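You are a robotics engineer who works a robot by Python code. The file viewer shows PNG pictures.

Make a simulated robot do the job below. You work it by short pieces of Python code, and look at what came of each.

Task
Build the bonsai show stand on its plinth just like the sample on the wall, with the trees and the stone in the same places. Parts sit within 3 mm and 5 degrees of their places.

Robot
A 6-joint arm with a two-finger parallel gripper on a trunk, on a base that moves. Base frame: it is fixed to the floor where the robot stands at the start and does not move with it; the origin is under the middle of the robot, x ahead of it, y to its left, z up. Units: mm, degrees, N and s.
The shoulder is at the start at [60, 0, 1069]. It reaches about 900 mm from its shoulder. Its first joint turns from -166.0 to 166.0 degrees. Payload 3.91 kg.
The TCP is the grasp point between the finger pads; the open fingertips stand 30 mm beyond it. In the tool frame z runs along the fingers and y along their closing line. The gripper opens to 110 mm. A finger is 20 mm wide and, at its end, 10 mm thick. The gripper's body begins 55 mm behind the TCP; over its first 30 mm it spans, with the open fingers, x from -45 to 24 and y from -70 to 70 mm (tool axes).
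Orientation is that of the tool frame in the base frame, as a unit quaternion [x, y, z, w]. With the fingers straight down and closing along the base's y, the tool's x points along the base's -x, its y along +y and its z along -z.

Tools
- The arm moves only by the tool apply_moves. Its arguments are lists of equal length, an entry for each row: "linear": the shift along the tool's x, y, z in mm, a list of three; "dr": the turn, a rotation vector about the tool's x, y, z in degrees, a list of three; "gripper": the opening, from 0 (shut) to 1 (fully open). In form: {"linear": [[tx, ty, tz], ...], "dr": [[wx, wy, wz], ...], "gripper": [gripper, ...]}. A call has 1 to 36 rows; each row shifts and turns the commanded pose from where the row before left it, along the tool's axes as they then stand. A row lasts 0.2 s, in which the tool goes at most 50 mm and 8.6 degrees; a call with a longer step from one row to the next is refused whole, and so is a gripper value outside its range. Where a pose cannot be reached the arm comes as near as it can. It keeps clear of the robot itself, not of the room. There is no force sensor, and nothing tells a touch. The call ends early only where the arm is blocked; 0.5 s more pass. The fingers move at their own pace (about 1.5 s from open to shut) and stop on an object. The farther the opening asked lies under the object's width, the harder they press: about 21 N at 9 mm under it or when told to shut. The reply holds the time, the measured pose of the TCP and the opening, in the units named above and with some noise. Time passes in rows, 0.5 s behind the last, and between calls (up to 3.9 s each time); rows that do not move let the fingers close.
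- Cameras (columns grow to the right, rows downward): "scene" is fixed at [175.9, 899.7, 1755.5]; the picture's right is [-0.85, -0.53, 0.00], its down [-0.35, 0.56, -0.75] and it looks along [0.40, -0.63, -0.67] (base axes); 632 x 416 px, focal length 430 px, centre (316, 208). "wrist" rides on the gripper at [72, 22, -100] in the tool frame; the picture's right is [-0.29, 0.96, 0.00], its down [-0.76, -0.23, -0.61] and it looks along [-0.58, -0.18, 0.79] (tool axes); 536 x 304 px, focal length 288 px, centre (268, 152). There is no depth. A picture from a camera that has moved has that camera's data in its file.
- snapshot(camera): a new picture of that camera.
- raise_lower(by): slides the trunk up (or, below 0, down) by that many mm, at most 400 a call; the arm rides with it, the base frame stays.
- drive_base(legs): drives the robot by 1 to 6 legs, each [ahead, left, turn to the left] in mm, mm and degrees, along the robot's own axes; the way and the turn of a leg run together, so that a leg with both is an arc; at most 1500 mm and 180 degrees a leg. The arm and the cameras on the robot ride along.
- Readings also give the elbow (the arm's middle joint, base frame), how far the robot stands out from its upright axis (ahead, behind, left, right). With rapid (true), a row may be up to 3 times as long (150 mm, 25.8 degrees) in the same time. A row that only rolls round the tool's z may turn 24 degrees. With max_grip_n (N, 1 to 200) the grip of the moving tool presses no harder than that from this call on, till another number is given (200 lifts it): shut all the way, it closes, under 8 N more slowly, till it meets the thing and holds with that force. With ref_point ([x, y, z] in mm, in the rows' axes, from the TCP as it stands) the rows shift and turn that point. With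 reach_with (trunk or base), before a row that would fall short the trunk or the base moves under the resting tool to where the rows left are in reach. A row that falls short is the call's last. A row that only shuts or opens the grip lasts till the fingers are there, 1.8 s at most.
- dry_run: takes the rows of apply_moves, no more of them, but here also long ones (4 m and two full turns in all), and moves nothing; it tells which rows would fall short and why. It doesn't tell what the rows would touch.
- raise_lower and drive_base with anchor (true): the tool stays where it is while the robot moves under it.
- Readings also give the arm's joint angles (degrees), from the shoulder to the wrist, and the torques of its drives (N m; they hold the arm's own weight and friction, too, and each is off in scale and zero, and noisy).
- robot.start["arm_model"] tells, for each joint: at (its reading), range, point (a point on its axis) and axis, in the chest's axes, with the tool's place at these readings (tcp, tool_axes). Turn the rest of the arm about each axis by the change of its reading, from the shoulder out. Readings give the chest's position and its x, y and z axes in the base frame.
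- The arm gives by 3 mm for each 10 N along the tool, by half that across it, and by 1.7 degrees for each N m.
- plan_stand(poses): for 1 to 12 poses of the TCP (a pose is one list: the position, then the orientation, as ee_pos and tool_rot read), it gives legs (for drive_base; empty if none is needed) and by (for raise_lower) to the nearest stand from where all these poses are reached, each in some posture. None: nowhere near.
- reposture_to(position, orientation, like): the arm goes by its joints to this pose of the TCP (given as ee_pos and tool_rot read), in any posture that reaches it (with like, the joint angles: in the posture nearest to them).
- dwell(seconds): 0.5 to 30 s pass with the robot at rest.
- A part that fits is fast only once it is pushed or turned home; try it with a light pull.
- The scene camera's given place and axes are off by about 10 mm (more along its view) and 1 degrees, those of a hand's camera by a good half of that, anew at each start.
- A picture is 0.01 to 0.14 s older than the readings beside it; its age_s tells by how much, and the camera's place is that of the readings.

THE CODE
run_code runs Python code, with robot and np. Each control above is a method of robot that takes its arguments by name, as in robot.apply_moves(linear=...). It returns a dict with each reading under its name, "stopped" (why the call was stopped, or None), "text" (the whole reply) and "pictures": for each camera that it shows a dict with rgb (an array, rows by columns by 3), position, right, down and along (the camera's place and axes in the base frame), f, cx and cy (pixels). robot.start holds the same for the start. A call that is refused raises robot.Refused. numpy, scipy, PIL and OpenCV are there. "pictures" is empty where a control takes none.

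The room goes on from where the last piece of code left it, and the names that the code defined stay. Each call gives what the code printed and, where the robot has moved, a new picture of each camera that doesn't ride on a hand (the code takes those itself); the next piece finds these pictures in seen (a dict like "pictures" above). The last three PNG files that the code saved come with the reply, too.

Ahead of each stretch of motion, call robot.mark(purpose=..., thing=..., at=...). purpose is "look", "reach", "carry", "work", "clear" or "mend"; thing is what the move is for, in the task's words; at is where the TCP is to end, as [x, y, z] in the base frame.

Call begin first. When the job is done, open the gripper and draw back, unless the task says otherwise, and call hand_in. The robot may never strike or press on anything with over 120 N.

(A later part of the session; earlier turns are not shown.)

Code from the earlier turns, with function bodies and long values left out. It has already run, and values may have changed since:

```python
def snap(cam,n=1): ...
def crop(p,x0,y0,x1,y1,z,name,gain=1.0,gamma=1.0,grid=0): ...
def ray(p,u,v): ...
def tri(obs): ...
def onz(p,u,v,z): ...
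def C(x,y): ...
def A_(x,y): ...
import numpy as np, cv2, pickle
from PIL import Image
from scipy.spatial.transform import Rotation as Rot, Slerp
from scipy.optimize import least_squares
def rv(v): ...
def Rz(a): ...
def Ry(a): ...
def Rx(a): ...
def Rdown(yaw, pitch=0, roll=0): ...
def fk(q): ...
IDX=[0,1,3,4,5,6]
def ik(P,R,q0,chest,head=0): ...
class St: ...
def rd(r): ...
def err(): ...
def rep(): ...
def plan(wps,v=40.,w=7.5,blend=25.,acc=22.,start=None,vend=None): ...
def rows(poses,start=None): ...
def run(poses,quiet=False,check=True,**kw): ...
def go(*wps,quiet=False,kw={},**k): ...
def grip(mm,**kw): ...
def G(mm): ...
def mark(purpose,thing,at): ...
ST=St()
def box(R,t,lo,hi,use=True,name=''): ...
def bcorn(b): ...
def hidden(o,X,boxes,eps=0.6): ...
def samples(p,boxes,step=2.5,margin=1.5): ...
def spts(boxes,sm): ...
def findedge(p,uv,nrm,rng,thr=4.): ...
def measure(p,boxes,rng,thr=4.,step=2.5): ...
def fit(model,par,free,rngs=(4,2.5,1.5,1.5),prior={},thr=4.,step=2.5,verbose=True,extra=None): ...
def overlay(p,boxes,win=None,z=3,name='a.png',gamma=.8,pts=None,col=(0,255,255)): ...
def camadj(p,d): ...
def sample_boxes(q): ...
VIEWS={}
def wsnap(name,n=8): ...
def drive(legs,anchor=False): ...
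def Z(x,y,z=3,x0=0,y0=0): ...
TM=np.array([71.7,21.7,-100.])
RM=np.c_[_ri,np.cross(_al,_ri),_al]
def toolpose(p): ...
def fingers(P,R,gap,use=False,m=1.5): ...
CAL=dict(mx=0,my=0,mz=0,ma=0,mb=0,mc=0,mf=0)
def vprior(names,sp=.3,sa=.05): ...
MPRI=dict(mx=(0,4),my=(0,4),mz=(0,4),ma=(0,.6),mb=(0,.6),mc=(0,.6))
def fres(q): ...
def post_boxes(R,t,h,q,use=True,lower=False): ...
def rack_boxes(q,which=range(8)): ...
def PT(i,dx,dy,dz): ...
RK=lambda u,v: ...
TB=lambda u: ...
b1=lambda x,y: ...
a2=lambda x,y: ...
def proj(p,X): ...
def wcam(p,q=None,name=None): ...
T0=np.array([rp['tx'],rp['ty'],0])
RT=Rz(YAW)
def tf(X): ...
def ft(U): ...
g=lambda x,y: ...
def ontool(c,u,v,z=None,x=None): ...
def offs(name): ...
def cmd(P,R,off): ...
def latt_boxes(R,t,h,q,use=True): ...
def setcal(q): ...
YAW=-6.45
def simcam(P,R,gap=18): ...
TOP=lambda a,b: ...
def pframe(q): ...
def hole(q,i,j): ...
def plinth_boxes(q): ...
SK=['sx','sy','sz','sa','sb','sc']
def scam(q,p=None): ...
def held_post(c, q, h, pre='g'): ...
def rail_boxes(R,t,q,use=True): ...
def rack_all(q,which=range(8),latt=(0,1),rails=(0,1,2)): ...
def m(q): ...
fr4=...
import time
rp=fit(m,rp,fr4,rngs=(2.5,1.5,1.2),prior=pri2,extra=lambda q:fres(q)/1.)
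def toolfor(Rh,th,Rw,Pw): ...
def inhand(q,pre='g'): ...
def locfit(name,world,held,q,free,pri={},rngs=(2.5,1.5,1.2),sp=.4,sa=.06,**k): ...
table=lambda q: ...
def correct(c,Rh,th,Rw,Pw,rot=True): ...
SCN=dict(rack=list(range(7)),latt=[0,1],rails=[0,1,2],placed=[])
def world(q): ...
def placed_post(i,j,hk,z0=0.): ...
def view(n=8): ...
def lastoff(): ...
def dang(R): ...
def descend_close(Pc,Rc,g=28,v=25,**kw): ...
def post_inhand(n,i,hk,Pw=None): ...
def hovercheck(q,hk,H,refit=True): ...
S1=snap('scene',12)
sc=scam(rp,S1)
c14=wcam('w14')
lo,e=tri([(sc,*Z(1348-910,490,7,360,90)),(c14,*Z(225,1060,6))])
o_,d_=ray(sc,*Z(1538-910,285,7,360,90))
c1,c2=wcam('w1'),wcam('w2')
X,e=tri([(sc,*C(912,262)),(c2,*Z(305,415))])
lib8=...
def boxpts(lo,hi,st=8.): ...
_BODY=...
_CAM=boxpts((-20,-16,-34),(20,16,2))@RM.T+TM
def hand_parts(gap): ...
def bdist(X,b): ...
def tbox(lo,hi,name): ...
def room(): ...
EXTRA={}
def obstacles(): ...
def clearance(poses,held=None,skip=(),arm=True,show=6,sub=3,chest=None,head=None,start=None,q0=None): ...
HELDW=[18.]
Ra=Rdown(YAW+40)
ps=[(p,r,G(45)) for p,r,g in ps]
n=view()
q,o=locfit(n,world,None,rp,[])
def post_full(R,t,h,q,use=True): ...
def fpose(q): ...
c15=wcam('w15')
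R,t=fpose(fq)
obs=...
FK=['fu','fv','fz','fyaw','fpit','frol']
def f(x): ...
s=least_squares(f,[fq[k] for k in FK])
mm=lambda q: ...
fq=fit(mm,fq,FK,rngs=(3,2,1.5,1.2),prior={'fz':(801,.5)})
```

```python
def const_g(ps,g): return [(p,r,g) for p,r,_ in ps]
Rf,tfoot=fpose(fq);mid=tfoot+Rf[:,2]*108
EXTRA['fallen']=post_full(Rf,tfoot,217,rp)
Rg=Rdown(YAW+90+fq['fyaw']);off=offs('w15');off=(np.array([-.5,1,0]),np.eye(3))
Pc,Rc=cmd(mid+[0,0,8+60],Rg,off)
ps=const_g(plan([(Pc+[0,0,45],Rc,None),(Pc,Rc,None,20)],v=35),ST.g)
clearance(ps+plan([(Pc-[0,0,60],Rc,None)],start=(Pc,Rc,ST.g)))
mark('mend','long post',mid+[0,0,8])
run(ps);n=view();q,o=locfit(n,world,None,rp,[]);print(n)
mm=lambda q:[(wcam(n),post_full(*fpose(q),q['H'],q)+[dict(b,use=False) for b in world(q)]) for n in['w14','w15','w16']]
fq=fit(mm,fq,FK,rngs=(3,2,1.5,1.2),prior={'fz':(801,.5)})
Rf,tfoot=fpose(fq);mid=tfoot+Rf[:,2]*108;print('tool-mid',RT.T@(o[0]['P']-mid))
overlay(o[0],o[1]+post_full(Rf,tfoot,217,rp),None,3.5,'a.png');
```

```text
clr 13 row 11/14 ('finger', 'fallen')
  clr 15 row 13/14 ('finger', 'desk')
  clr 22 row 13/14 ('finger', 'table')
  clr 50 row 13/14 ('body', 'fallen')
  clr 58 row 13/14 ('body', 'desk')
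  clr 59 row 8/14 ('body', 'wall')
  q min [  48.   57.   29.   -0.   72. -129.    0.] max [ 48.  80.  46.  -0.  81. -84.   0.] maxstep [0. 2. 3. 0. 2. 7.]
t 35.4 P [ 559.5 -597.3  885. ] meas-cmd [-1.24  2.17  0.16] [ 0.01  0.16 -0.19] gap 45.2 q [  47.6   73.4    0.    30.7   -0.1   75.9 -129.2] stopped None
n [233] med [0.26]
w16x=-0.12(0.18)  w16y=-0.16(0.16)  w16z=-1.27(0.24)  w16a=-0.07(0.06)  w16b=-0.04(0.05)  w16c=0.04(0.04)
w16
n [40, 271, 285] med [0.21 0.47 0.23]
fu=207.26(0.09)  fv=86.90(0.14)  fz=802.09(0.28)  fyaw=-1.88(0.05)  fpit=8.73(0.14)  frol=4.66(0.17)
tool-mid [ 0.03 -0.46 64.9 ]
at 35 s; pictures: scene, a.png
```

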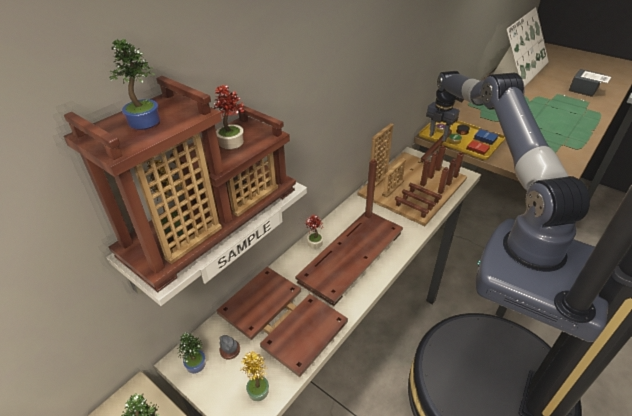

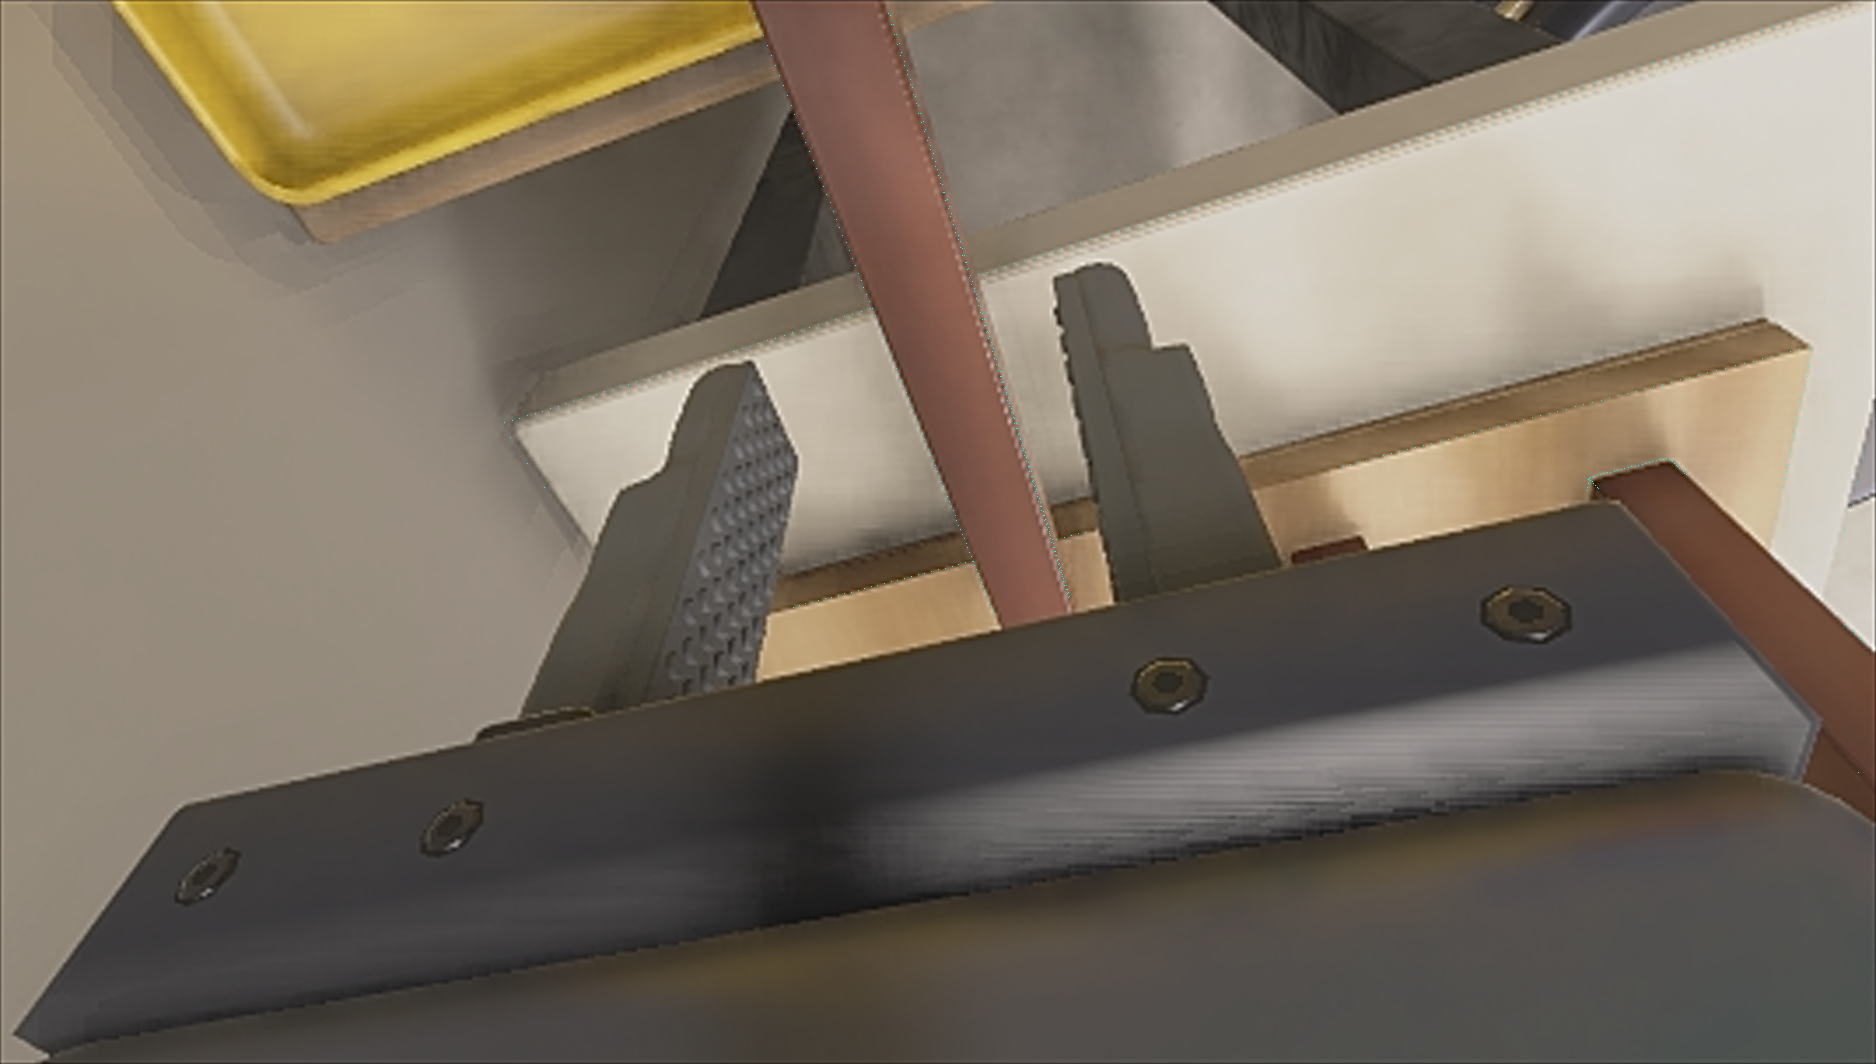

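```python
go((ST.Pc+[0,0,-57],None,None),v=22)
grip(0)
n=view();q,o=locfit(n,world,None,rp,[]);print(n)
fq['frol']=0
mm=lambda q:[(wcam(n),post_full(*fpose(q),q['H'],q)+[dict(b,use=False) for b in world(q)]) for n in['w14','w15','w16']]
fq=fit(mm,fq,FK[:-1],rngs=(2,1.5,1.2),prior={'fz':(800.9,.2)})
overlay(o[0],o[1]+post_full(*fpose(fq),217,rp),None,3.5,'a.png');
```

```text
t 36.5 P [ 561.4 -599.8  826.7] meas-cmd [ 0.66 -0.33 -1.14] [ 0.01  0.16 -0.19] gap 45.2 q [  47.6   79.2    0.    29.    -0.1   71.8 -129.1] stopped None
t 37.5 P [ 561.4 -599.7  827. ] meas-cmd [ 0.66 -0.23 -0.84] [-0.06  0.25 -0.19] gap 17.5 q [  47.6   79.2    0.    28.9   -0.2   71.9 -129.1] stopped None
n [89] med [0.1]
w17x=0.54(0.22)  w17y=-0.45(0.17)  w17z=0.64(0.26)  w17a=-0.00(0.06)  w17b=-0.07(0.05)  w17c=0.05(0.04)
w17
n [42, 270, 286] med [0.18 0.17 0.49]
fu=207.99(0.08)  fv=87.28(0.13)  fz=800.77(0.17)  fyaw=-2.49(0.05)  fpit=9.78(0.10)
at 38 s; pictures: scene, a.png
```

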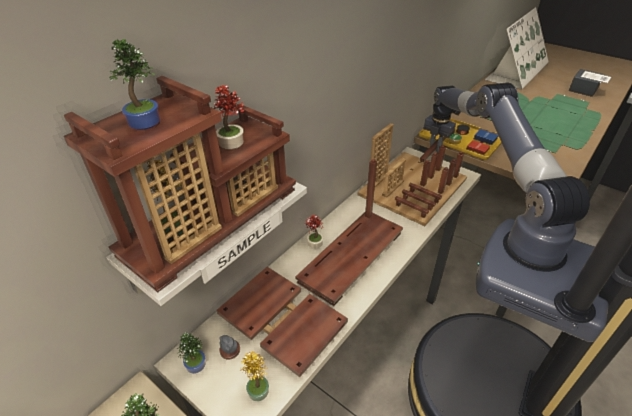

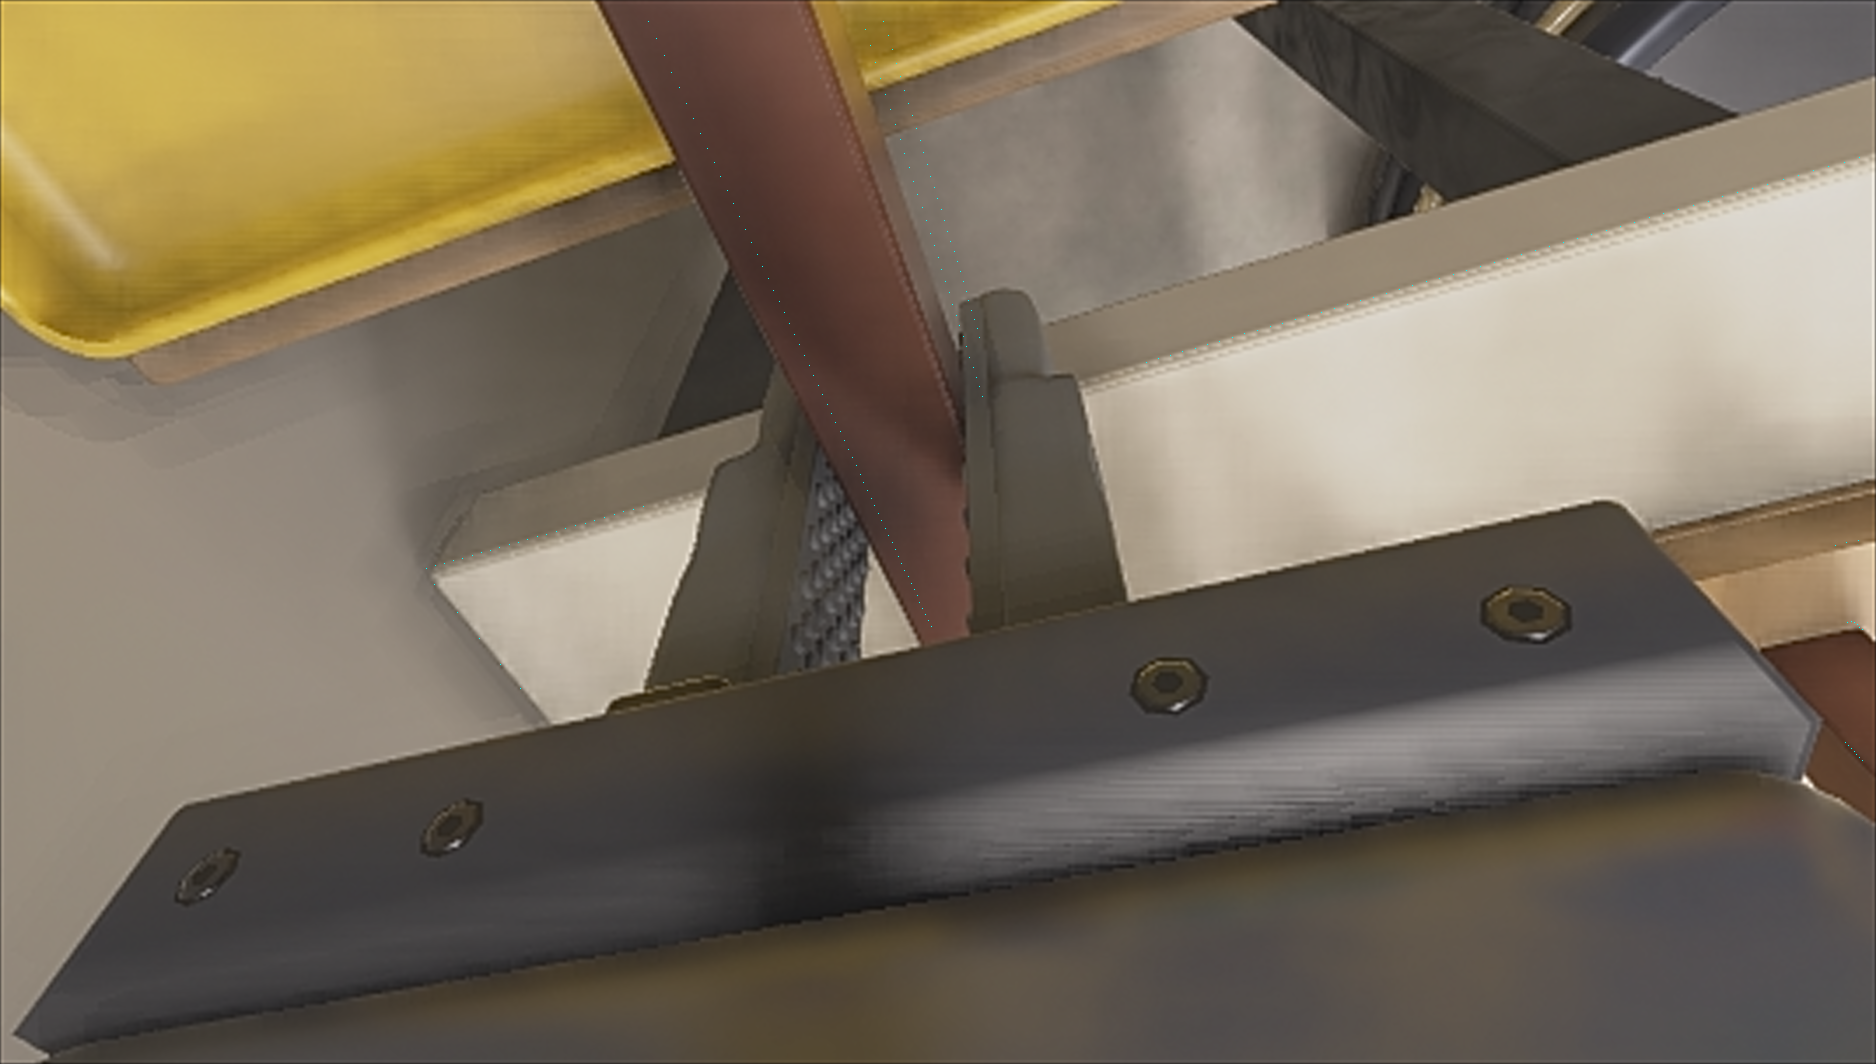

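```python
mark('mend','long post',ST.P+[0,0,40])
go((ST.Pc+RT@[0,6,0]+[0,0,40],None,0),v=15)
n=view();q,o=locfit(n,world,None,rp,[]);print(n)
c17=wcam('w17');Rf,tfoot=fpose(fq)
print('in tool',c17['R'].T@(tfoot-c17['P']),c17['R'].T@Rf)
# in-hand: axis point at tool (0,hy,hz), pitch hp (foot dips toward +z), yaw hw
def hpose(q):
    Rh=Rz(q['hw'])@Ry(90+q['hp'])@Rz(q['hr']);return Rh,np.array([0,q['hy'],q['hz']])-Rh[:,2]*q['hs_']
def hbox(c,q):
    Rh,th=hpose(q);return post_full(c['R']@Rh,c['P']+c['R']@th,q['H'],q)
hq=dict(rp,hw=0,hp=9,hr=0,hy=0,hz=8,hs_=108.5,a=8.85)
for nm in['w17',n]:
    mm=lambda q:[(wcam(nm),hbox(wcam(nm),q))]
    hq=fit(mm,hq,['hw','hp','hy','hz'],rngs=(4,3,2,1.5,1.2),prior={'hy':(0,.15),'hw':(0,.15)})
overlay(*mm(hq)[0],(120,0,360,200),6,'a.png');
```

```text
t 38.6 P [ 560.2 -591.   868.8] meas-cmd [-1.21  2.51  0.96] [-0.06  0.25 -0.19] gap 17.5 q [  47.2   74.2    0.    32.1   -0.2   73.8 -128.7] stopped None
n [209] med [0.16]
w18x=0.71(0.20)  w18y=-0.94(0.12)  w18z=-0.53(0.18)  w18a=-0.07(0.06)  w18b=-0.14(0.05)  w18c=0.04(0.04)
w18
in tool [-109.2     2.31   27.15] [[ 0.01 -0.17  0.99]
 [-1.    0.    0.01]
 [-0.   -0.99 -0.17]]
n [103] med [0.35]
hw=-0.25(0.13)  hp=8.36(0.41)  hy=-0.53(0.09)  hz=11.83(0.33)
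n [102] med [0.09]
hw=-0.21(0.13)  hp=8.56(0.41)  hy=-0.32(0.10)  hz=11.37(0.33)
at 39 s; pictures: scene, a.png
```

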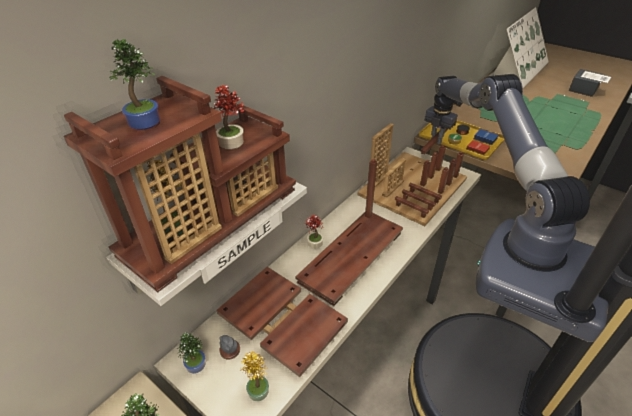

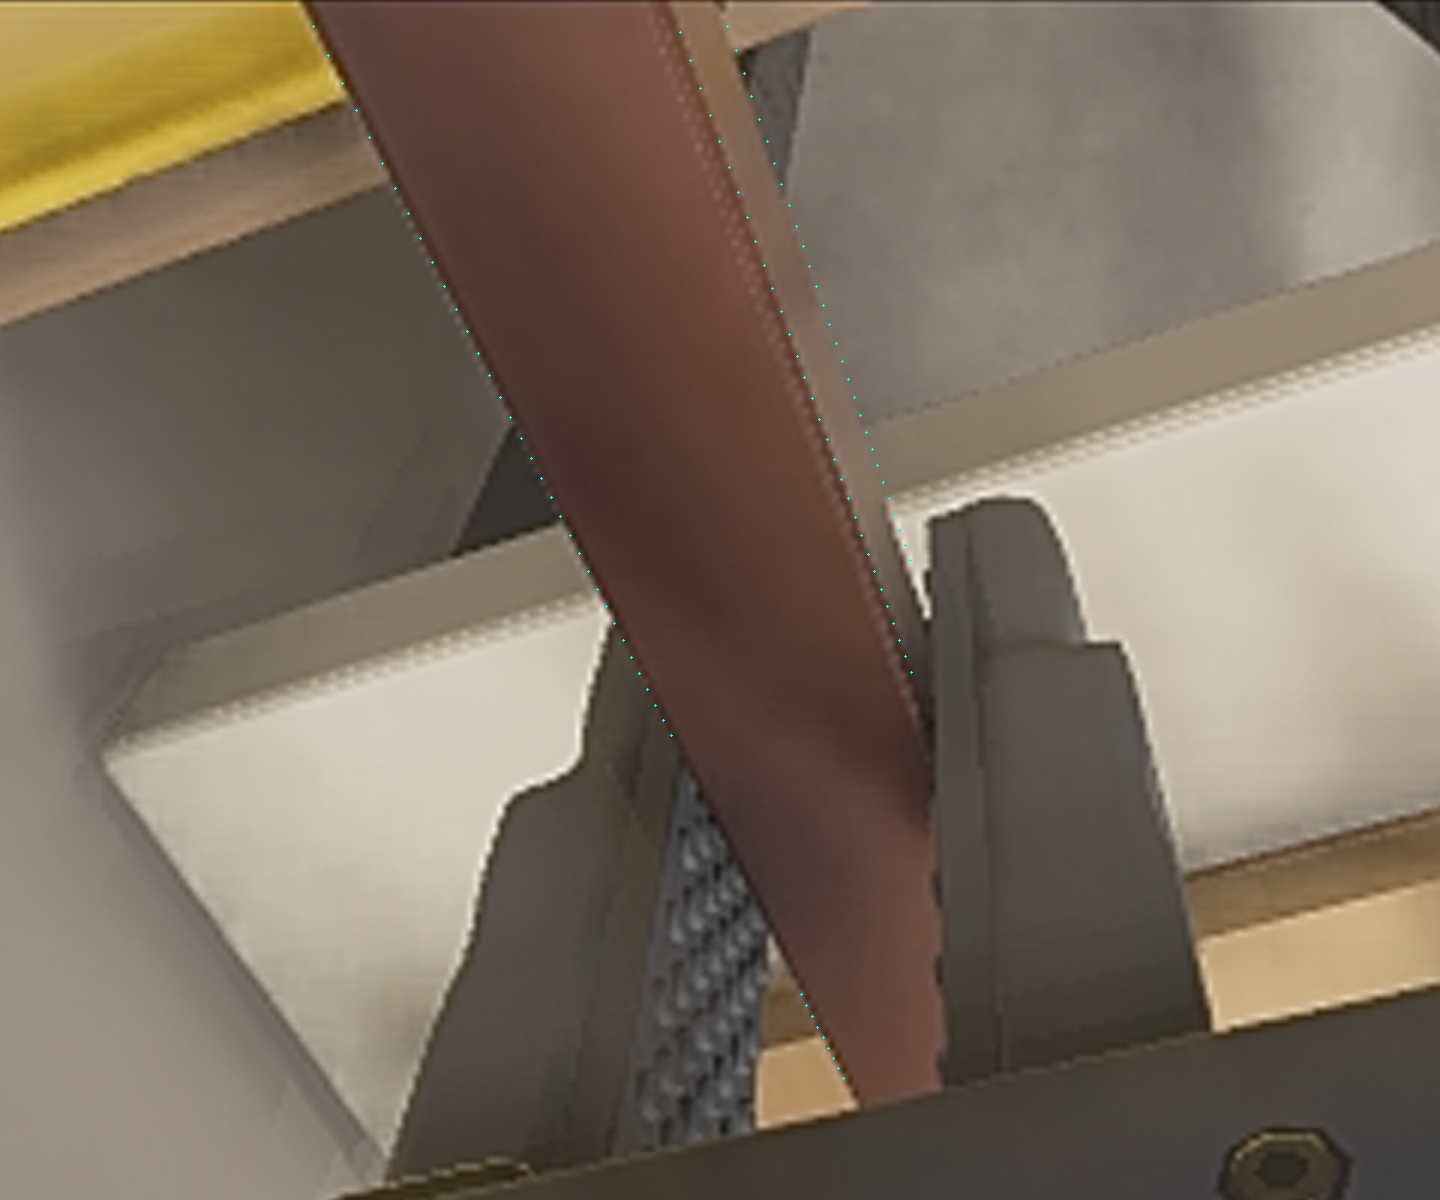

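```python
EXTRA.pop('fallen',None)
hq.update(hy=-.2,hw=-.1,hp=8.6,hz=11.)
Rh,th=hpose(hq);held=boxpts((-9,-9,-8),(9,9,225),6)@Rh.T+th
H=hole(rp,-1,-1)
opts={}
for k in range(4):
    Pt,Rt=toolfor(Rh,th,RT@Rz(90*k),H+[0,0,22]);print(k,RT.T@Rt[:,2],tf(Pt));opts[k]=(Pt,Rt)
def tryp(k):
    Pt,Rt=opts[k]
    Rm=Slerp([0,1],Rot.from_matrix(np.array([ST.Rc,Rt])))
    R1,R2=Rm([.15,.85]).as_matrix()
    ps=plan([(ft([170,0,985]),R1,0),(ft([80,300,1060]),R2,0),(Pt+[0,0,50],Rt,0),(Pt,Rt,0,18)],blend=50,w=6.5)
    clearance(ps,held);print(clearance.q);return ps
for k in range(4):
    z=RT.T@opts[k][1][:,2]
    if z[0]>.9 or z[1]<-.9: print('opt',k);tryp(k)
```

```text
0 [-0.99 -0.   -0.15] [106.98 494.34 936.84]
1 [-0.   -0.99 -0.15] [ 95.9  505.02 936.84]
2 [ 0.99 -0.   -0.15] [ 85.23 493.94 936.84]
3 [ 0.    0.99 -0.15] [ 96.3  483.27 936.84]
opt 1
  clr 14 row 21/22 ('held', 'part@144,654,797')
  clr 25 row 8/22 ('held', 'part@136,213,893')
  clr 25 row 6/22 ('held', 'part@136,153,893')
  clr 28 row 6/22 ('held', 'part@136,153,841')
  clr 28 row 7/22 ('held', 'part@136,213,841')
  clr 29 row 3/22 ('held', 'part@136,93,841')
  q min [ -31.   30.   34.  -67.   53. -129.    0.] max [ 47.  72. 103.  -1. 105. -29.   0.] maxstep [ 7.  6. 10. 10.  7. 12.]
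[-30.57  63.81   0.    80.21 -54.15 103.22 -28.7 ]
opt 2
  clr 14 row 24/25 ('held', 'part@144,654,797')
  clr 21 row 3/25 ('held', 'part@136,93,841')
  clr 22 row 3/25 ('held', 'part@136,93,893')
  clr 29 row 6/25 ('held', 'part@136,153,893')
  clr 30 row 0/25 ('finger', 'desk')
  clr 33 row 6/25 ('held', 'part@136,153,841')
  q min [ -19.   14.   35.  -46.  -94. -172.    0.] max [  48.   72.  142.   25.   72. -119.   21.] maxstep [12.  9.  9. 58. 13. 53.]
[ -18.7    58.93    0.    134.44   25.26  -94.21 -172.  ]
at 39 s; pictures: none, as the robot has not moved
```

```python
Pt,Rt=opts[1];Rm=Slerp([0,1],Rot.from_matrix(np.array([ST.Rc,Rt])));R1,R2=Rm([.12,.85]).as_matrix()
ps=plan([(ft([180,-5,1000]),R1,0),(ft([85,300,1075]),R2,0),(Pt+[0,0,55],Rt,0),(Pt+[0,0,3],Rt,0,18)],blend=50,w=6,v=36)
clearance(ps,held,show=4)
mark('mend','long post',Pt-[0,0,22])
run(ps);n=view();q,o=locfit(n,world,None,rp,[]);print(n);c=o[0]
mm=lambda q:[(c,hbox(c,q))]
hq2=fit(mm,hq,['hw','hp','hy','hz'],rngs=(3,2,1.5,1.2),prior={'hy':(0,.15),'hw':(0,.15)})
for h_ in(hq,hq2):
    Rh,th=hpose(h_);print('foot-hole',RT.T@(c['P']+c['R']@th-H),dang(c['R']@Rh@(RT@Rz(90)).T))
overlay(c,o[1]+hbox(c,hq),None,3.5,'a.png')
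S2=snap('scene',10);overlay(scam(rp,S2),world(rp)+hbox(c,hq),(320,130,440,260),9,'b.png');
```

```text
clr 17 row 23/24 ('held', 'part@144,654,797')
  clr 30 row 0/24 ('finger', 'desk')
  clr 35 row 0/24 ('held', 'desk')
  clr 37 row 18/24 ('body', 'part@192,494,913')
  q min [ -31.   29.   33.  -67.   55. -129.    0.] max [ 47.  73. 102.  -1. 105. -29.   0.] maxstep [ 6.  6. 10.  9.  7. 11.]
t 44.4 P [510.3 -62.  940.3] meas-cmd [-0.67  1.94  0.46] [0.02 0.11 0.09] gap 17.5 q [-30.7  63.    0.   80.8 -54.2 103.3 -28.9] stopped None
n [748] med [0.24]
w19x=0.49(0.16)  w19y=2.99(0.13)  w19z=-2.27(0.16)  w19a=0.18(0.03)  w19b=0.00(0.03)  w19c=0.11(0.03)
w19
n [103] med [0.17]
hw=-0.23(0.12)  hp=8.48(0.40)  hy=-0.44(0.09)  hz=11.80(0.31)
foot-hole [-0.56  4.35 23.62] [0.26 0.07 0.24]
foot-hole [-0.57  3.77 23.5 ] [0.39 0.18 0.26]
at 44 s; pictures: scene, a.png, b.png
```

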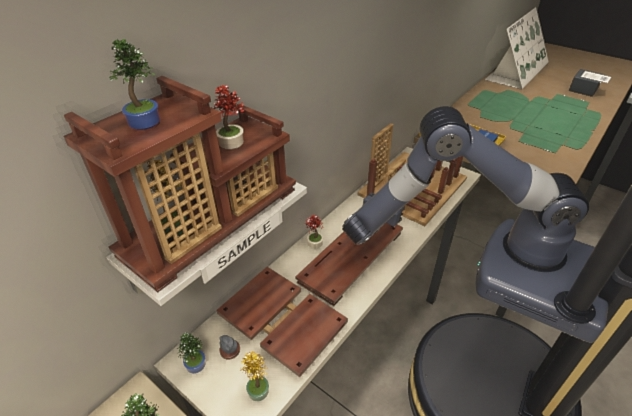

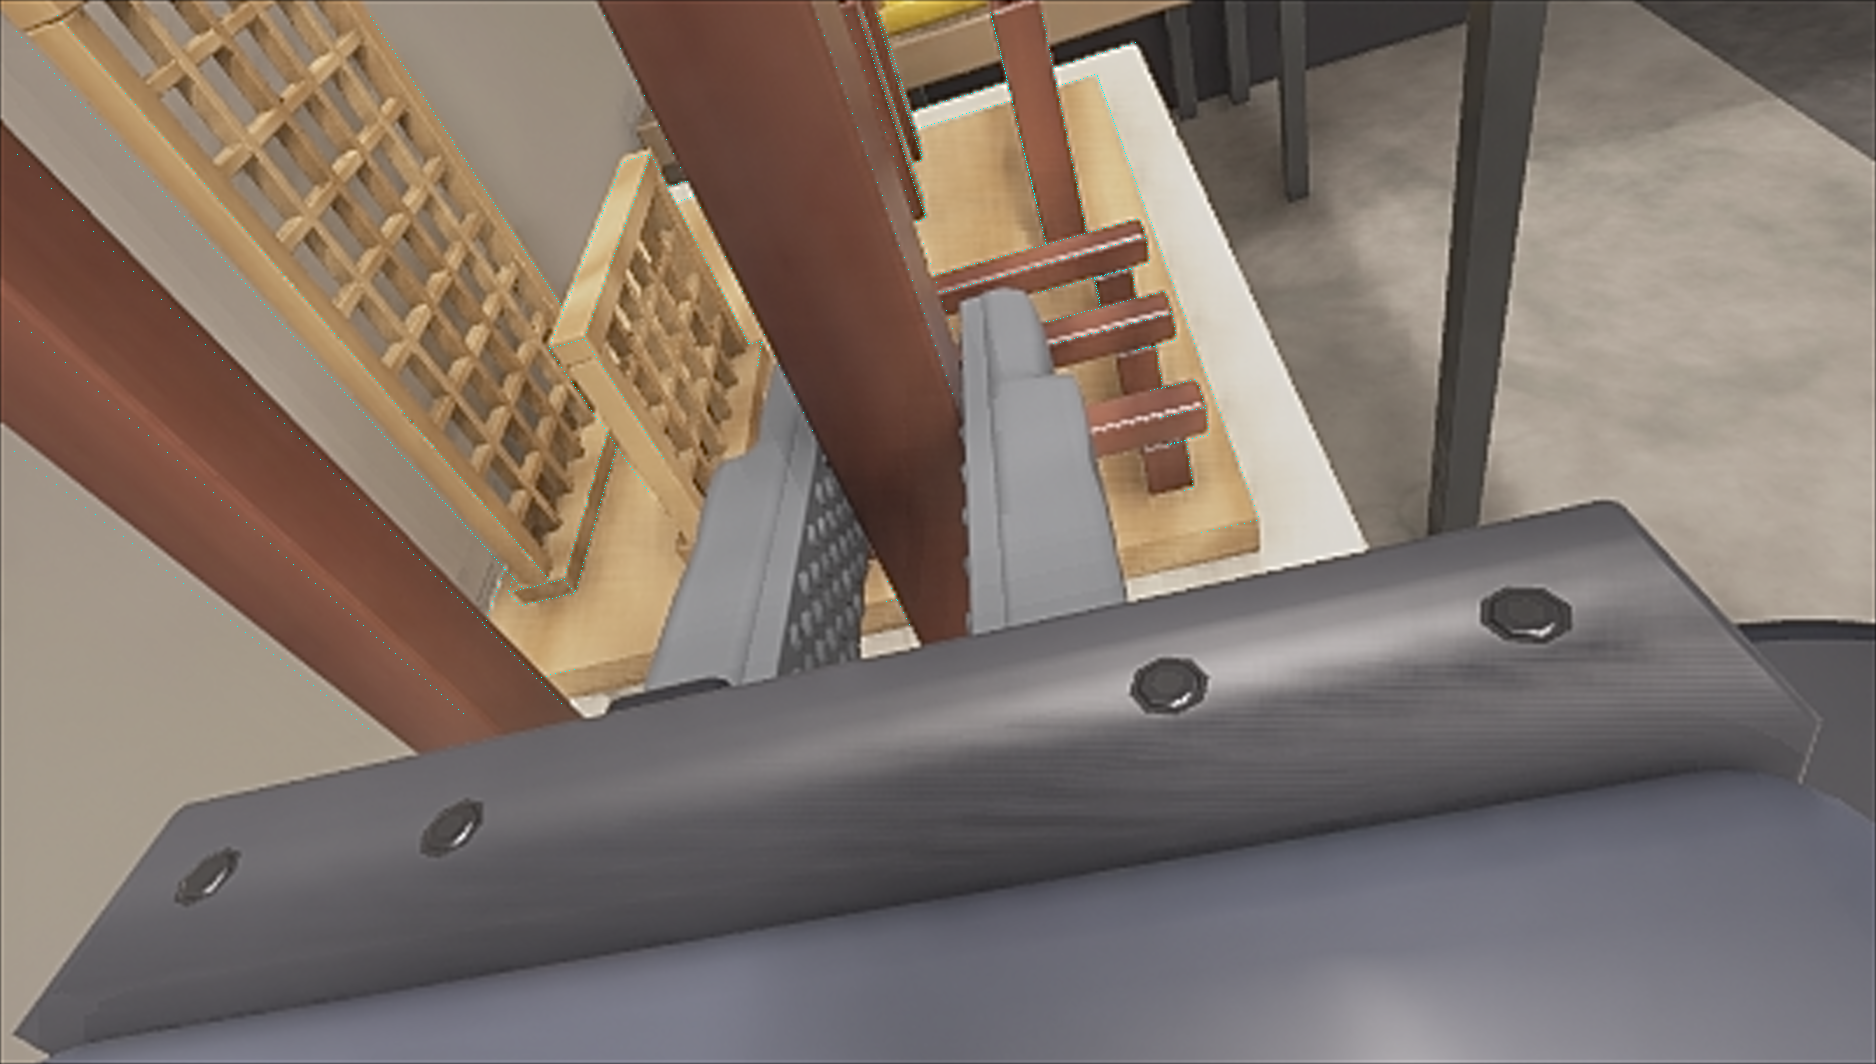

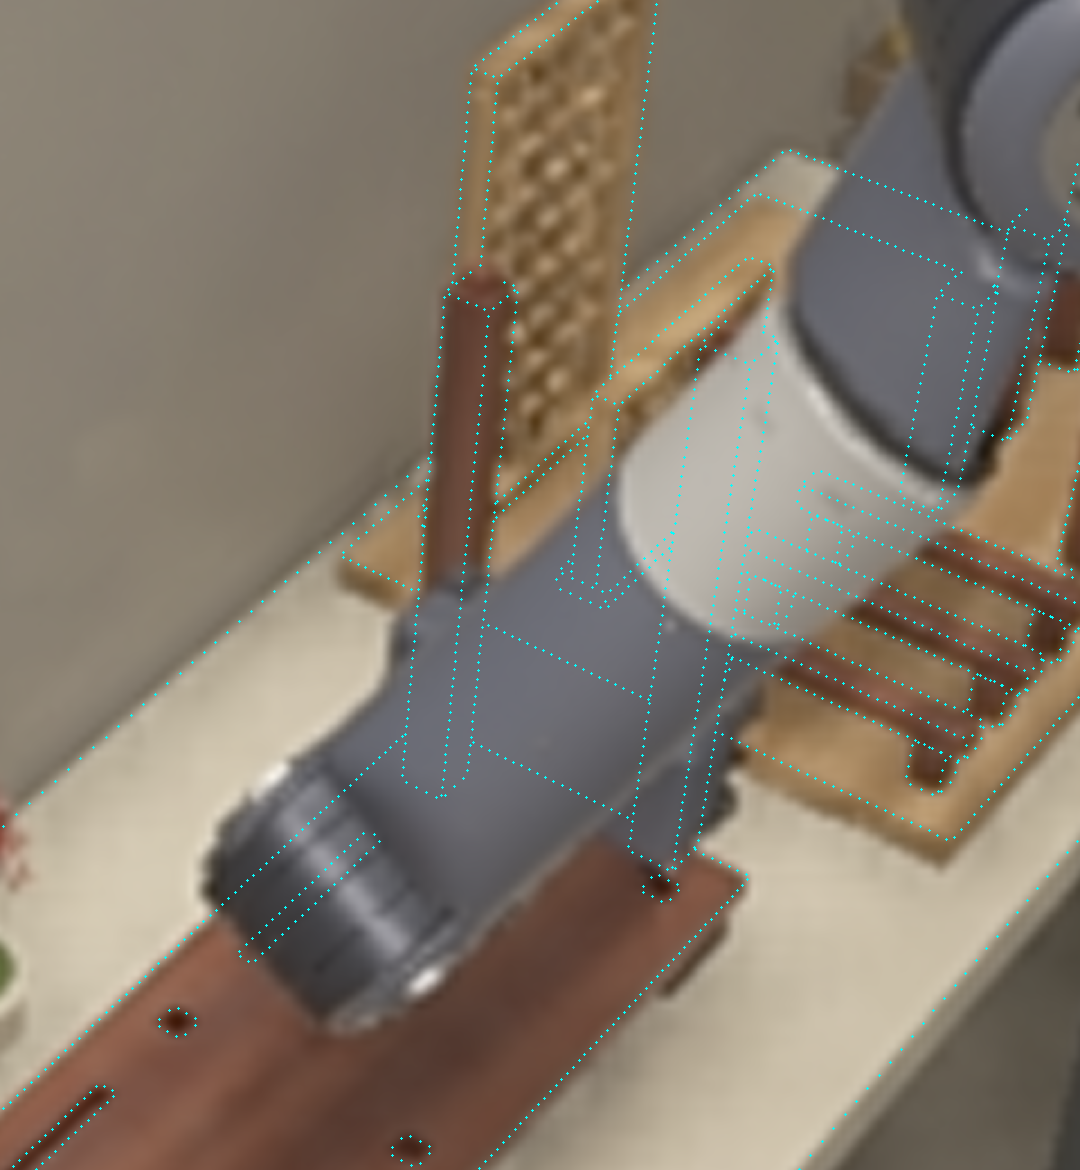

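```python
lib9=r'''
def gfit(vm,par,free,rngs=(2,1.5,1.2),prior={},extra=None,step=3.5,iters=3,sp=.3,sa=.05,verbose=True):
    """vm: name -> fn(q)->(cam,boxes). Per-view pose corrections are added for wrist views."""
    par=dict(par);prior=dict(prior);free=list(free);own={}
    for n in vm:
        if n in VIEWS:
            for k,v in vprior([n],sp,sa).items(): par.setdefault(k,CAL.get(k,0.));prior.setdefault(k,v);free.append(k);own[k]=n
    free=list(dict.fromkeys(free))
    for rng in rngs:
        ms={n:measure(*f(par),rng,4.,step) for n,f in vm.items()};ms={n:m for n,m in ms.items() if m is not None and len(m[0])}
        def rv_(n,q):
            p,b=vm[n](q);m=ms[n];return ((proj(p,spts(b,m[0])[0])-m[1])*m[2]).sum(1)
        def rx(q): return np.r_[[(q[k]-v[0])/v[1] for k,v in prior.items() if k in free],np.ravel(extra(q)) if extra else []]
        r0={n:rv_(n,par) for n in ms};x0=rx(par);J={n:np.zeros((len(r0[n]),len(free))) for n in ms};Jx=np.zeros((len(x0),len(free)))
        for i,k in enumerate(free):
            q=dict(par);q[k]+=1e-3
            for n in ([own[k]] if k in own else ms):
                if n in ms: J[n][:,i]=(rv_(n,q)-r0[n])/1e-3
            Jx[:,i]=(rx(q)-x0)/1e-3
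        Ja=np.vstack([J[n] for n in ms]);ra=np.concatenate([r0[n] for n in ms]);wa=np.concatenate([ms[n][3] for n in ms]);d=np.zeros(len(free));c=max(.35,rng/4)
        for it in range(12):
            e=ra+Ja@d;cc=c*max(1,4-it);W=(wa/.4)**2/(1+(e/cc)**2)
            A=Ja.T@(Ja*W[:,None])+Jx.T@Jx+1e-4*np.eye(len(free));d=-np.linalg.solve(A,Ja.T@(W*ra)+Jx.T@x0)
        for k,x in zip(free,d): par[k]+=x
    sd=np.sqrt(np.diag(np.linalg.inv(A)))
    if verbose:
        print({n:(len(ms[n][0]),round(float(np.median(np.abs(rv_(n,par)))),2)) for n in ms})
        print('  '.join('%s=%.2f(%.2f)'%(k,par[k],e) for k,e in zip(free,sd) if k not in own))
        for n in vm:
            if n in VIEWS: print('  ',n,np.array([par[n+k] for k in'xyzabc']))
    for k in own: CAL[k]=par[k]
    return par
'''
exec(lib9)
def stand(q,pre,i,j,hk,z0=0): return post_boxes(Rz(q['pyaw']+q[pre+'a']),hole(q,i,j)+RT@[q[pre+'u'],q[pre+'v'],z0],q[hk],q)
rp.update(A1u=0,A1v=0,A1a=0,hz2=11.)
def V(n,rack,placed,extra=None):
    def f(q):
        c=wcam(n,q);b=rack_all(q,rack)+plinth_boxes(q)
        if placed: b+=stand(q,'A1',1,-1,'H')
        if extra: b+=extra(c,q)
        return c,b
    return f
nouse=lambda bs:[dict(b,use=False) for b in bs]
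hp_=lambda c,q:nouse(held_post(c,q,217));fal=lambda c,q:nouse(post_full(*fpose(fq),217,q));hb=lambda c,q:nouse(hbox(c,hq))
vm={n:V(n,range(8),0) for n in['w0','w1','w2','w3']}
vm.update({n:V(n,range(7),0,hp_) for n in['w4','w5','w6']});vm['w12']=V('w12',range(7),1)
vm.update({n:V(n,range(6),1,fal) for n in['w14','w15','w16']});vm.update({n:V(n,range(6),1,hb) for n in['w18','w19']})
gfree=[k for k in fr4 if not(k[0]=='w' and k[1].isdigit()) and k not in SK and k[0]!='g' and k not in('hu','hv','su','sv','sl','sw','hs')]+['A1u','A1v','A1a']
gpri={**MPRI,**{'p%da'%i:(0,2) for i in range(8)},'A1u':(0,.5),'A1v':(0,.5),'A1a':(0,2)}
t0=time.time()
for k in list(CAL):
    if k[0]=='w': rp[k]=CAL[k]
rp3=gfit(vm,rp,gfree,rngs=(2.5,1.5,1.2),prior=gpri,extra=lambda q:fres(q)/3.);print(time.time()-t0);print(fres(rp3))
overlay(*vm['w19'](rp3),None,3.5,'a.png');
```

```text
{'w0': (540, 0.18), 'w1': (641, 0.17), 'w2': (563, 0.14), 'w3': (539, 0.12), 'w4': (528, 0.1), 'w5': (1011, 0.13), 'w6': (737, 0.11), 'w12': (339, 0.14), 'w14': (1046, 0.14), 'w15': (483, 0.18), 'w16': (179, 0.11), 'w18': (171, 0.1), 'w19': (673, 0.12)}
rx=396.46(0.25)  ry=-494.32(0.20)  rz=795.91(0.30)  ryaw=-6.54(0.03)  rt=17.53(0.10)  rl=329.69(0.19)  tx=359.39(0.28)  ty=-555.38(0.21)  tw=318.94(0.22)  a=8.62(0.01)  h1=99.67(0.15)  H=216.73(0.19)  p0x=434.75(0.24)  p0y=-468.53(0.21)  p1x=441.85(0.22)  p1y=-409.17(0.20)  p2x=448.59(0.21)  p2y=-349.61(0.21)  p3x=504.13(0.21)  p3y=-476.51(0.19)  p4x=510.90(0.20)  p4y=-417.02(0.19)  p5x=517.77(0.20)  p5y=-357.60(0.19)  p6x=583.67(0.20)  p6y=-485.72(0.18)  p7x=590.51(0.21)  p7y=-426.08(0.18)  mx=-1.58(0.22)  my=2.66(0.21)  mz=-7.92(0.37)  ma=0.12(0.02)  mb=0.07(0.02)  mc=-0.36(0.03)  tyaw=-6.53(0.03)  rw=269.92(0.17)  p0a=0.10(0.69)  p1a=-0.03(0.33)  p2a=1.40(0.32)  p3a=0.19(0.40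)  p4a=0.08(0.33)  p5a=0.14(0.33)  p6a=0.46(0.28)  p7a=0.55(0.35)  lfu=10.94(0.05)  lfv=58.77(0.09)  lft=7.94(0.16)  lt=5.16(0.03)  lw=58.34(0.05)  l0u=275.89(0.19)  l0v=298.61(0.19)  l0h=215.09(0.18)  l1u=210.85(0.19)  l1v=298.87(0.19)  l1h=98.01(0.14)  ral=61.58(0.08)  raw=6.51(0.03)  ra0=20.68(0.11)  ra1=31.21(0.10)  raf=6.72(0.07)  rag=6.68(0.09)  r0u=100.64(0.22)  r0v=273.15(0.19)  r1u=100.73(0.22)  r1v=321.09(0.20)  r2u=100.89(0.23)  r2v=369.06(0.21)  pu=143.91(0.28)  pv=653.34(0.30)  pz=809.09(0.41)  pyaw=-6.52(0.04)  pw=69.91(0.07)  pl=184.93(0.19)  A1u=0.24(0.22)  A1v=-1.01(0.24)  A1a=2.87(0.32)
   w0 [ 0.24  0.02 -0.14  0.05 -0.03 -0.03]
   w1 [-0.16  0.12  0.27  0.02  0.01 -0.06]
   w2 [ 0.11  0.08  0.67 -0.07 -0.04  0.04]
   w3 [-0.43  0.25 -0.01  0.01  0.05  0.  ]
   w4 [-0.37 -0.17  0.08 -0.01  0.    0.03]
   w5 [ 0.14 -0.21 -0.46  0.05  0.03 -0.06]
   w6 [-0.28 -0.01 -0.42  0.01  0.03  0.05]
   w12 [ 0.51 -0.04  0.44 -0.01 -0.01  0.  ]
   w14 [ 0.31 -0.36  0.06 -0.03  0.03  0.  ]
   w15 [ 0.18  0.11 -0.34  0.03 -0.01 -0.02]
   w16 [-0.16  0.11 -0.05 -0.    0.    0.02]
   w18 [ 0.13 -0.22 -0.2  -0.02 -0.04  0.02]
   w19 [-0.22  0.31  0.1   0.06  0.   -0.01]
10.167656898498535
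[[ 1.41 -2.15]
 [ 2.03 -1.86]
 [-2.35 -1.57]
 [ 0.19 -2.36]
 [-1.67 -1.18]
 [ 2.21 -1.97]
 [ 1.27 -0.21]
 [-1.76 -0.38]]
at 44 s; pictures: a.png
```

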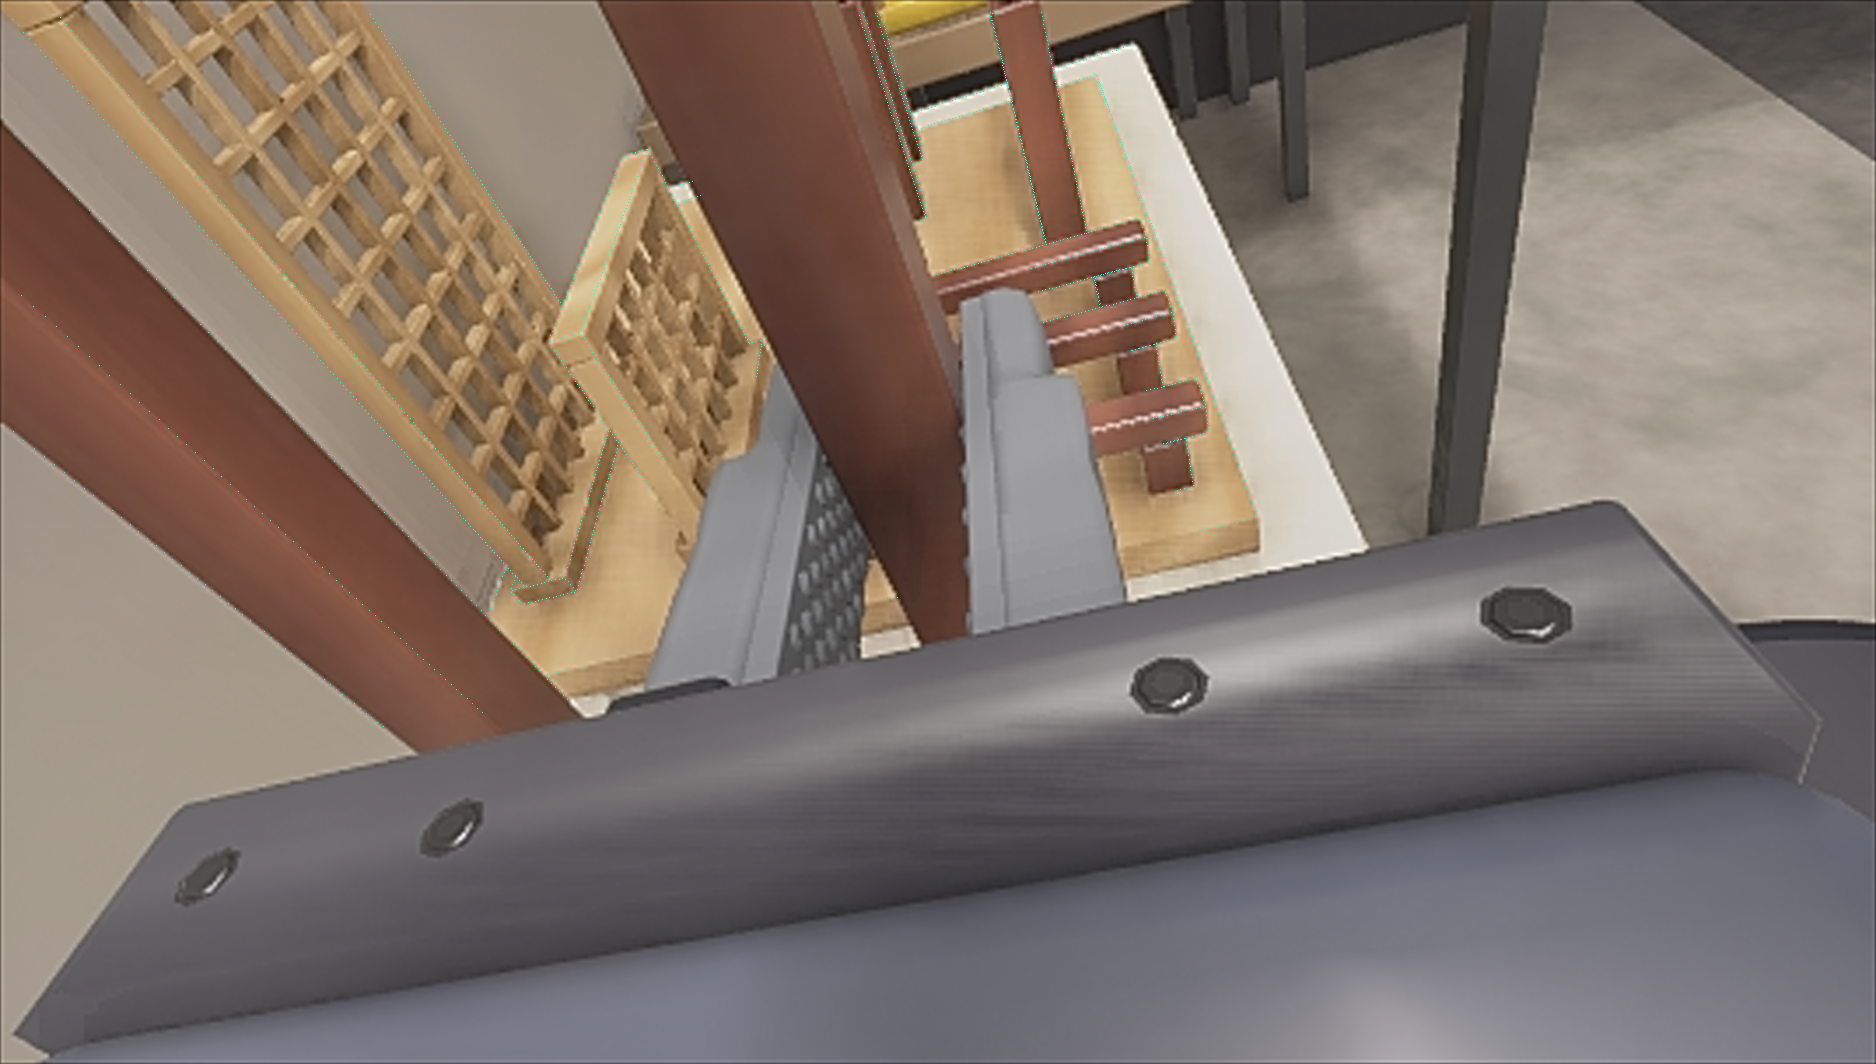

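```python
rp=rp3;setcal(rp)
SCN['placed']=[lambda q:stand(q,'A1',1,-1,'H')]
def room():
    return [tbox((319,-1500,0),(400,2500,2500),'wall'),tbox((0,0,752),(320,1230,779),'table'),tbox((-300,-900,765),(320,-48,826),'desk'),
      tbox((150,830,1110),(320,1240,1165),'wallshelf'),tbox((165,850,1160),(320,1230,1560),'sample'),tbox((0,1265,700),(320,1700,950),'sidetable')]
q,o=locfit('w17',world,None,rp,[]);c17=o[0]
foot=ft([207,87,rp['rz']+9*np.cos(np.radians(8.7))]);print('foot in tool (world based)',c17['R'].T@(foot-c17['P']))
c=wcam('w19');H=hole(rp,-1,-1)
hq=dict(rp,**{k:hq[k] for k in['hw','hp','hr','hy','hz','hs_']});hq['a']=8.85;hq['hz']=7.5
for nm in['w18','w19']:
    cc=wcam(nm);h_=fit(lambda q:[(cc,hbox(cc,q))],hq,['hw','hp','hy','hz'],rngs=(3,2,1.5,1.2),prior={'hy':(0,.3),'hw':(0,.15)})
    Rh,th=hpose(h_);print(th,'foot-hole',RT.T@(c['P']+c['R']@th-H),dang(c['R']@Rh@(RT@Rz(90)).T))
```

```text
n [90] med [0.1]
w17x=0.41(0.26)  w17y=-0.81(0.15)  w17z=0.10(0.25)  w17a=-0.01(0.06)  w17b=-0.04(0.05)  w17c=0.01(0.04)
foot in tool (world based) [-109.26    3.27   22.56]
n [106] med [0.19]
hw=-0.02(0.13)  hp=8.85(0.42)  hy=-0.41(0.11)  hz=9.17(0.37)
[-107.21   -0.37   25.87] foot-hole [-0.06  3.39 21.89] [-0.13  0.01  0.12]
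n [107] med [0.13]
hw=-0.04(0.13)  hp=8.85(0.42)  hy=-0.22(0.10)  hz=8.76(0.33)
[-107.21   -0.14   25.44] foot-hole [-0.29  3.82 21.96] [-0.12  0.03  0.12]
at 44 s; pictures: none, as the robot has not moved
```

```python
hq['a']=8.63;hq['hz']=6
for nm in['w18','w19']:
    cc=wcam(nm);h_=fit(lambda q:[(cc,hbox(cc,q))],hq,['hw','hp','hy','hz'],rngs=(3,2,1.5,1.2),prior={'hy':(0,.3),'hw':(0,.15)})
    Rh,th=hpose(h_);print(th,'foot-hole',RT.T@(c['P']+c['R']@th-H),dang(c['R']@Rh@(RT@Rz(90)).T))
th=np.array([-108.5,0.0,22.7])
Pc,Rc=correct(c,Rh,th,None or RT@Rz(90),H+[0,0,11],rot=False)
go((Pc,Rc,0),v=8)
n=view();q,o=locfit(n,world,None,rp,[]);c=o[0];print('foot-hole',RT.T@(c['P']+c['R']@th-H));print(ST.last['joint torques'])
```

```text
n [107] med [0.13]
hw=0.04(0.13)  hp=9.05(0.41)  hy=0.08(0.10)  hz=6.93(0.35)
[-107.15    0.     23.99] foot-hole [-0.44  5.24 22.24] [-0.33 -0.02  0.11]
n [106] med [0.1]
hw=0.04(0.13)  hp=9.05(0.41)  hy=0.29(0.09)  hz=6.43(0.33)
[-107.15    0.21   23.51] foot-hole [-0.64  5.72 22.31] [-0.33 -0.03  0.11]
t 45.1 P [508.6 -70.1 930.9] meas-cmd [-2.05  0.57  1.16] [-0.09  0.11  0.21] gap 17.5 q [-30.1  64.    0.   81.4 -54.5 102.1 -27.9] stopped None
n [1022] med [0.14]
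w20x=0.25(0.08)  w20y=0.32(0.07)  w20z=-0.06(0.13)  w20a=0.05(0.03)  w20b=0.01(0.02)  w20c=-0.09(0.02)
foot-hole [-1.1  -0.36 11.08]
[-0.85, -18.42, 0.14, -2.38, -0.55, 1.19, 0.03]
at 45 s; pictures: scene
```

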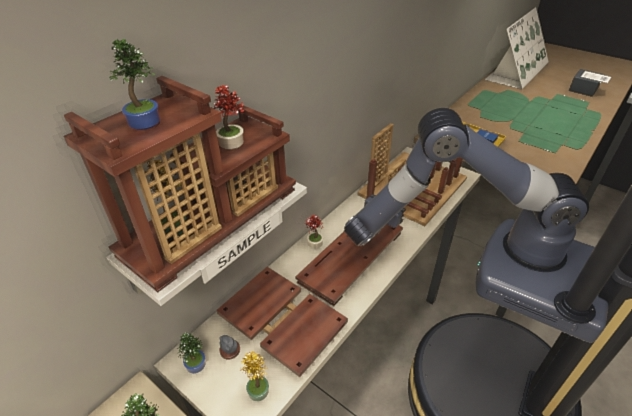

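```python
th=np.array([-108.5,0.0,23.0])
Pc,Rc=correct(c,Rh,th,RT@Rz(90),H,rot=False)
go((Pc+[0,0,8.5],Rc,0),(Pc-[0,0,1.5],Rc,0),v=4,blend=1)
n=view();q,o=locfit(n,world,None,rp,[]);c=o[0];print('foot-hole',RT.T@(c['P']+c['R']@th-H),dang(c['R']@Rh@(RT@Rz(90)).T));print(ST.last['joint torques'])
h_=fit(lambda q:[(c,hbox(c,q))],h_,['hw','hp','hy','hz'],rngs=(3,2,1.5,1.2),prior={'hy':(0,.3),'hw':(0,.15)})
```

```text
t 46.1 P [510.2 -69.9 919.2] meas-cmd [-1.62  0.24  1.99] [-0.14  0.18  0.04] gap 17.5 q [-30.   65.7   0.   80.3 -54.4 101.7 -27.4] stopped None
n [1060] med [0.12]
w21x=-0.04(0.08)  w21y=1.09(0.07)  w21z=0.24(0.12)  w21a=0.13(0.03)  w21b=-0.01(0.02)  w21c=-0.02(0.01)
foot-hole [ 0.48 -0.16 -0.  ] [-0.34  0.05  0.13]
[-1.11, -15.6, -0.27, -2.98, -0.27, -0.16, 0.05]
n [106] med [0.09]
hw=0.03(0.13)  hp=9.01(0.42)  hy=0.26(0.09)  hz=6.51(0.32)
at 46 s; pictures: scene
```

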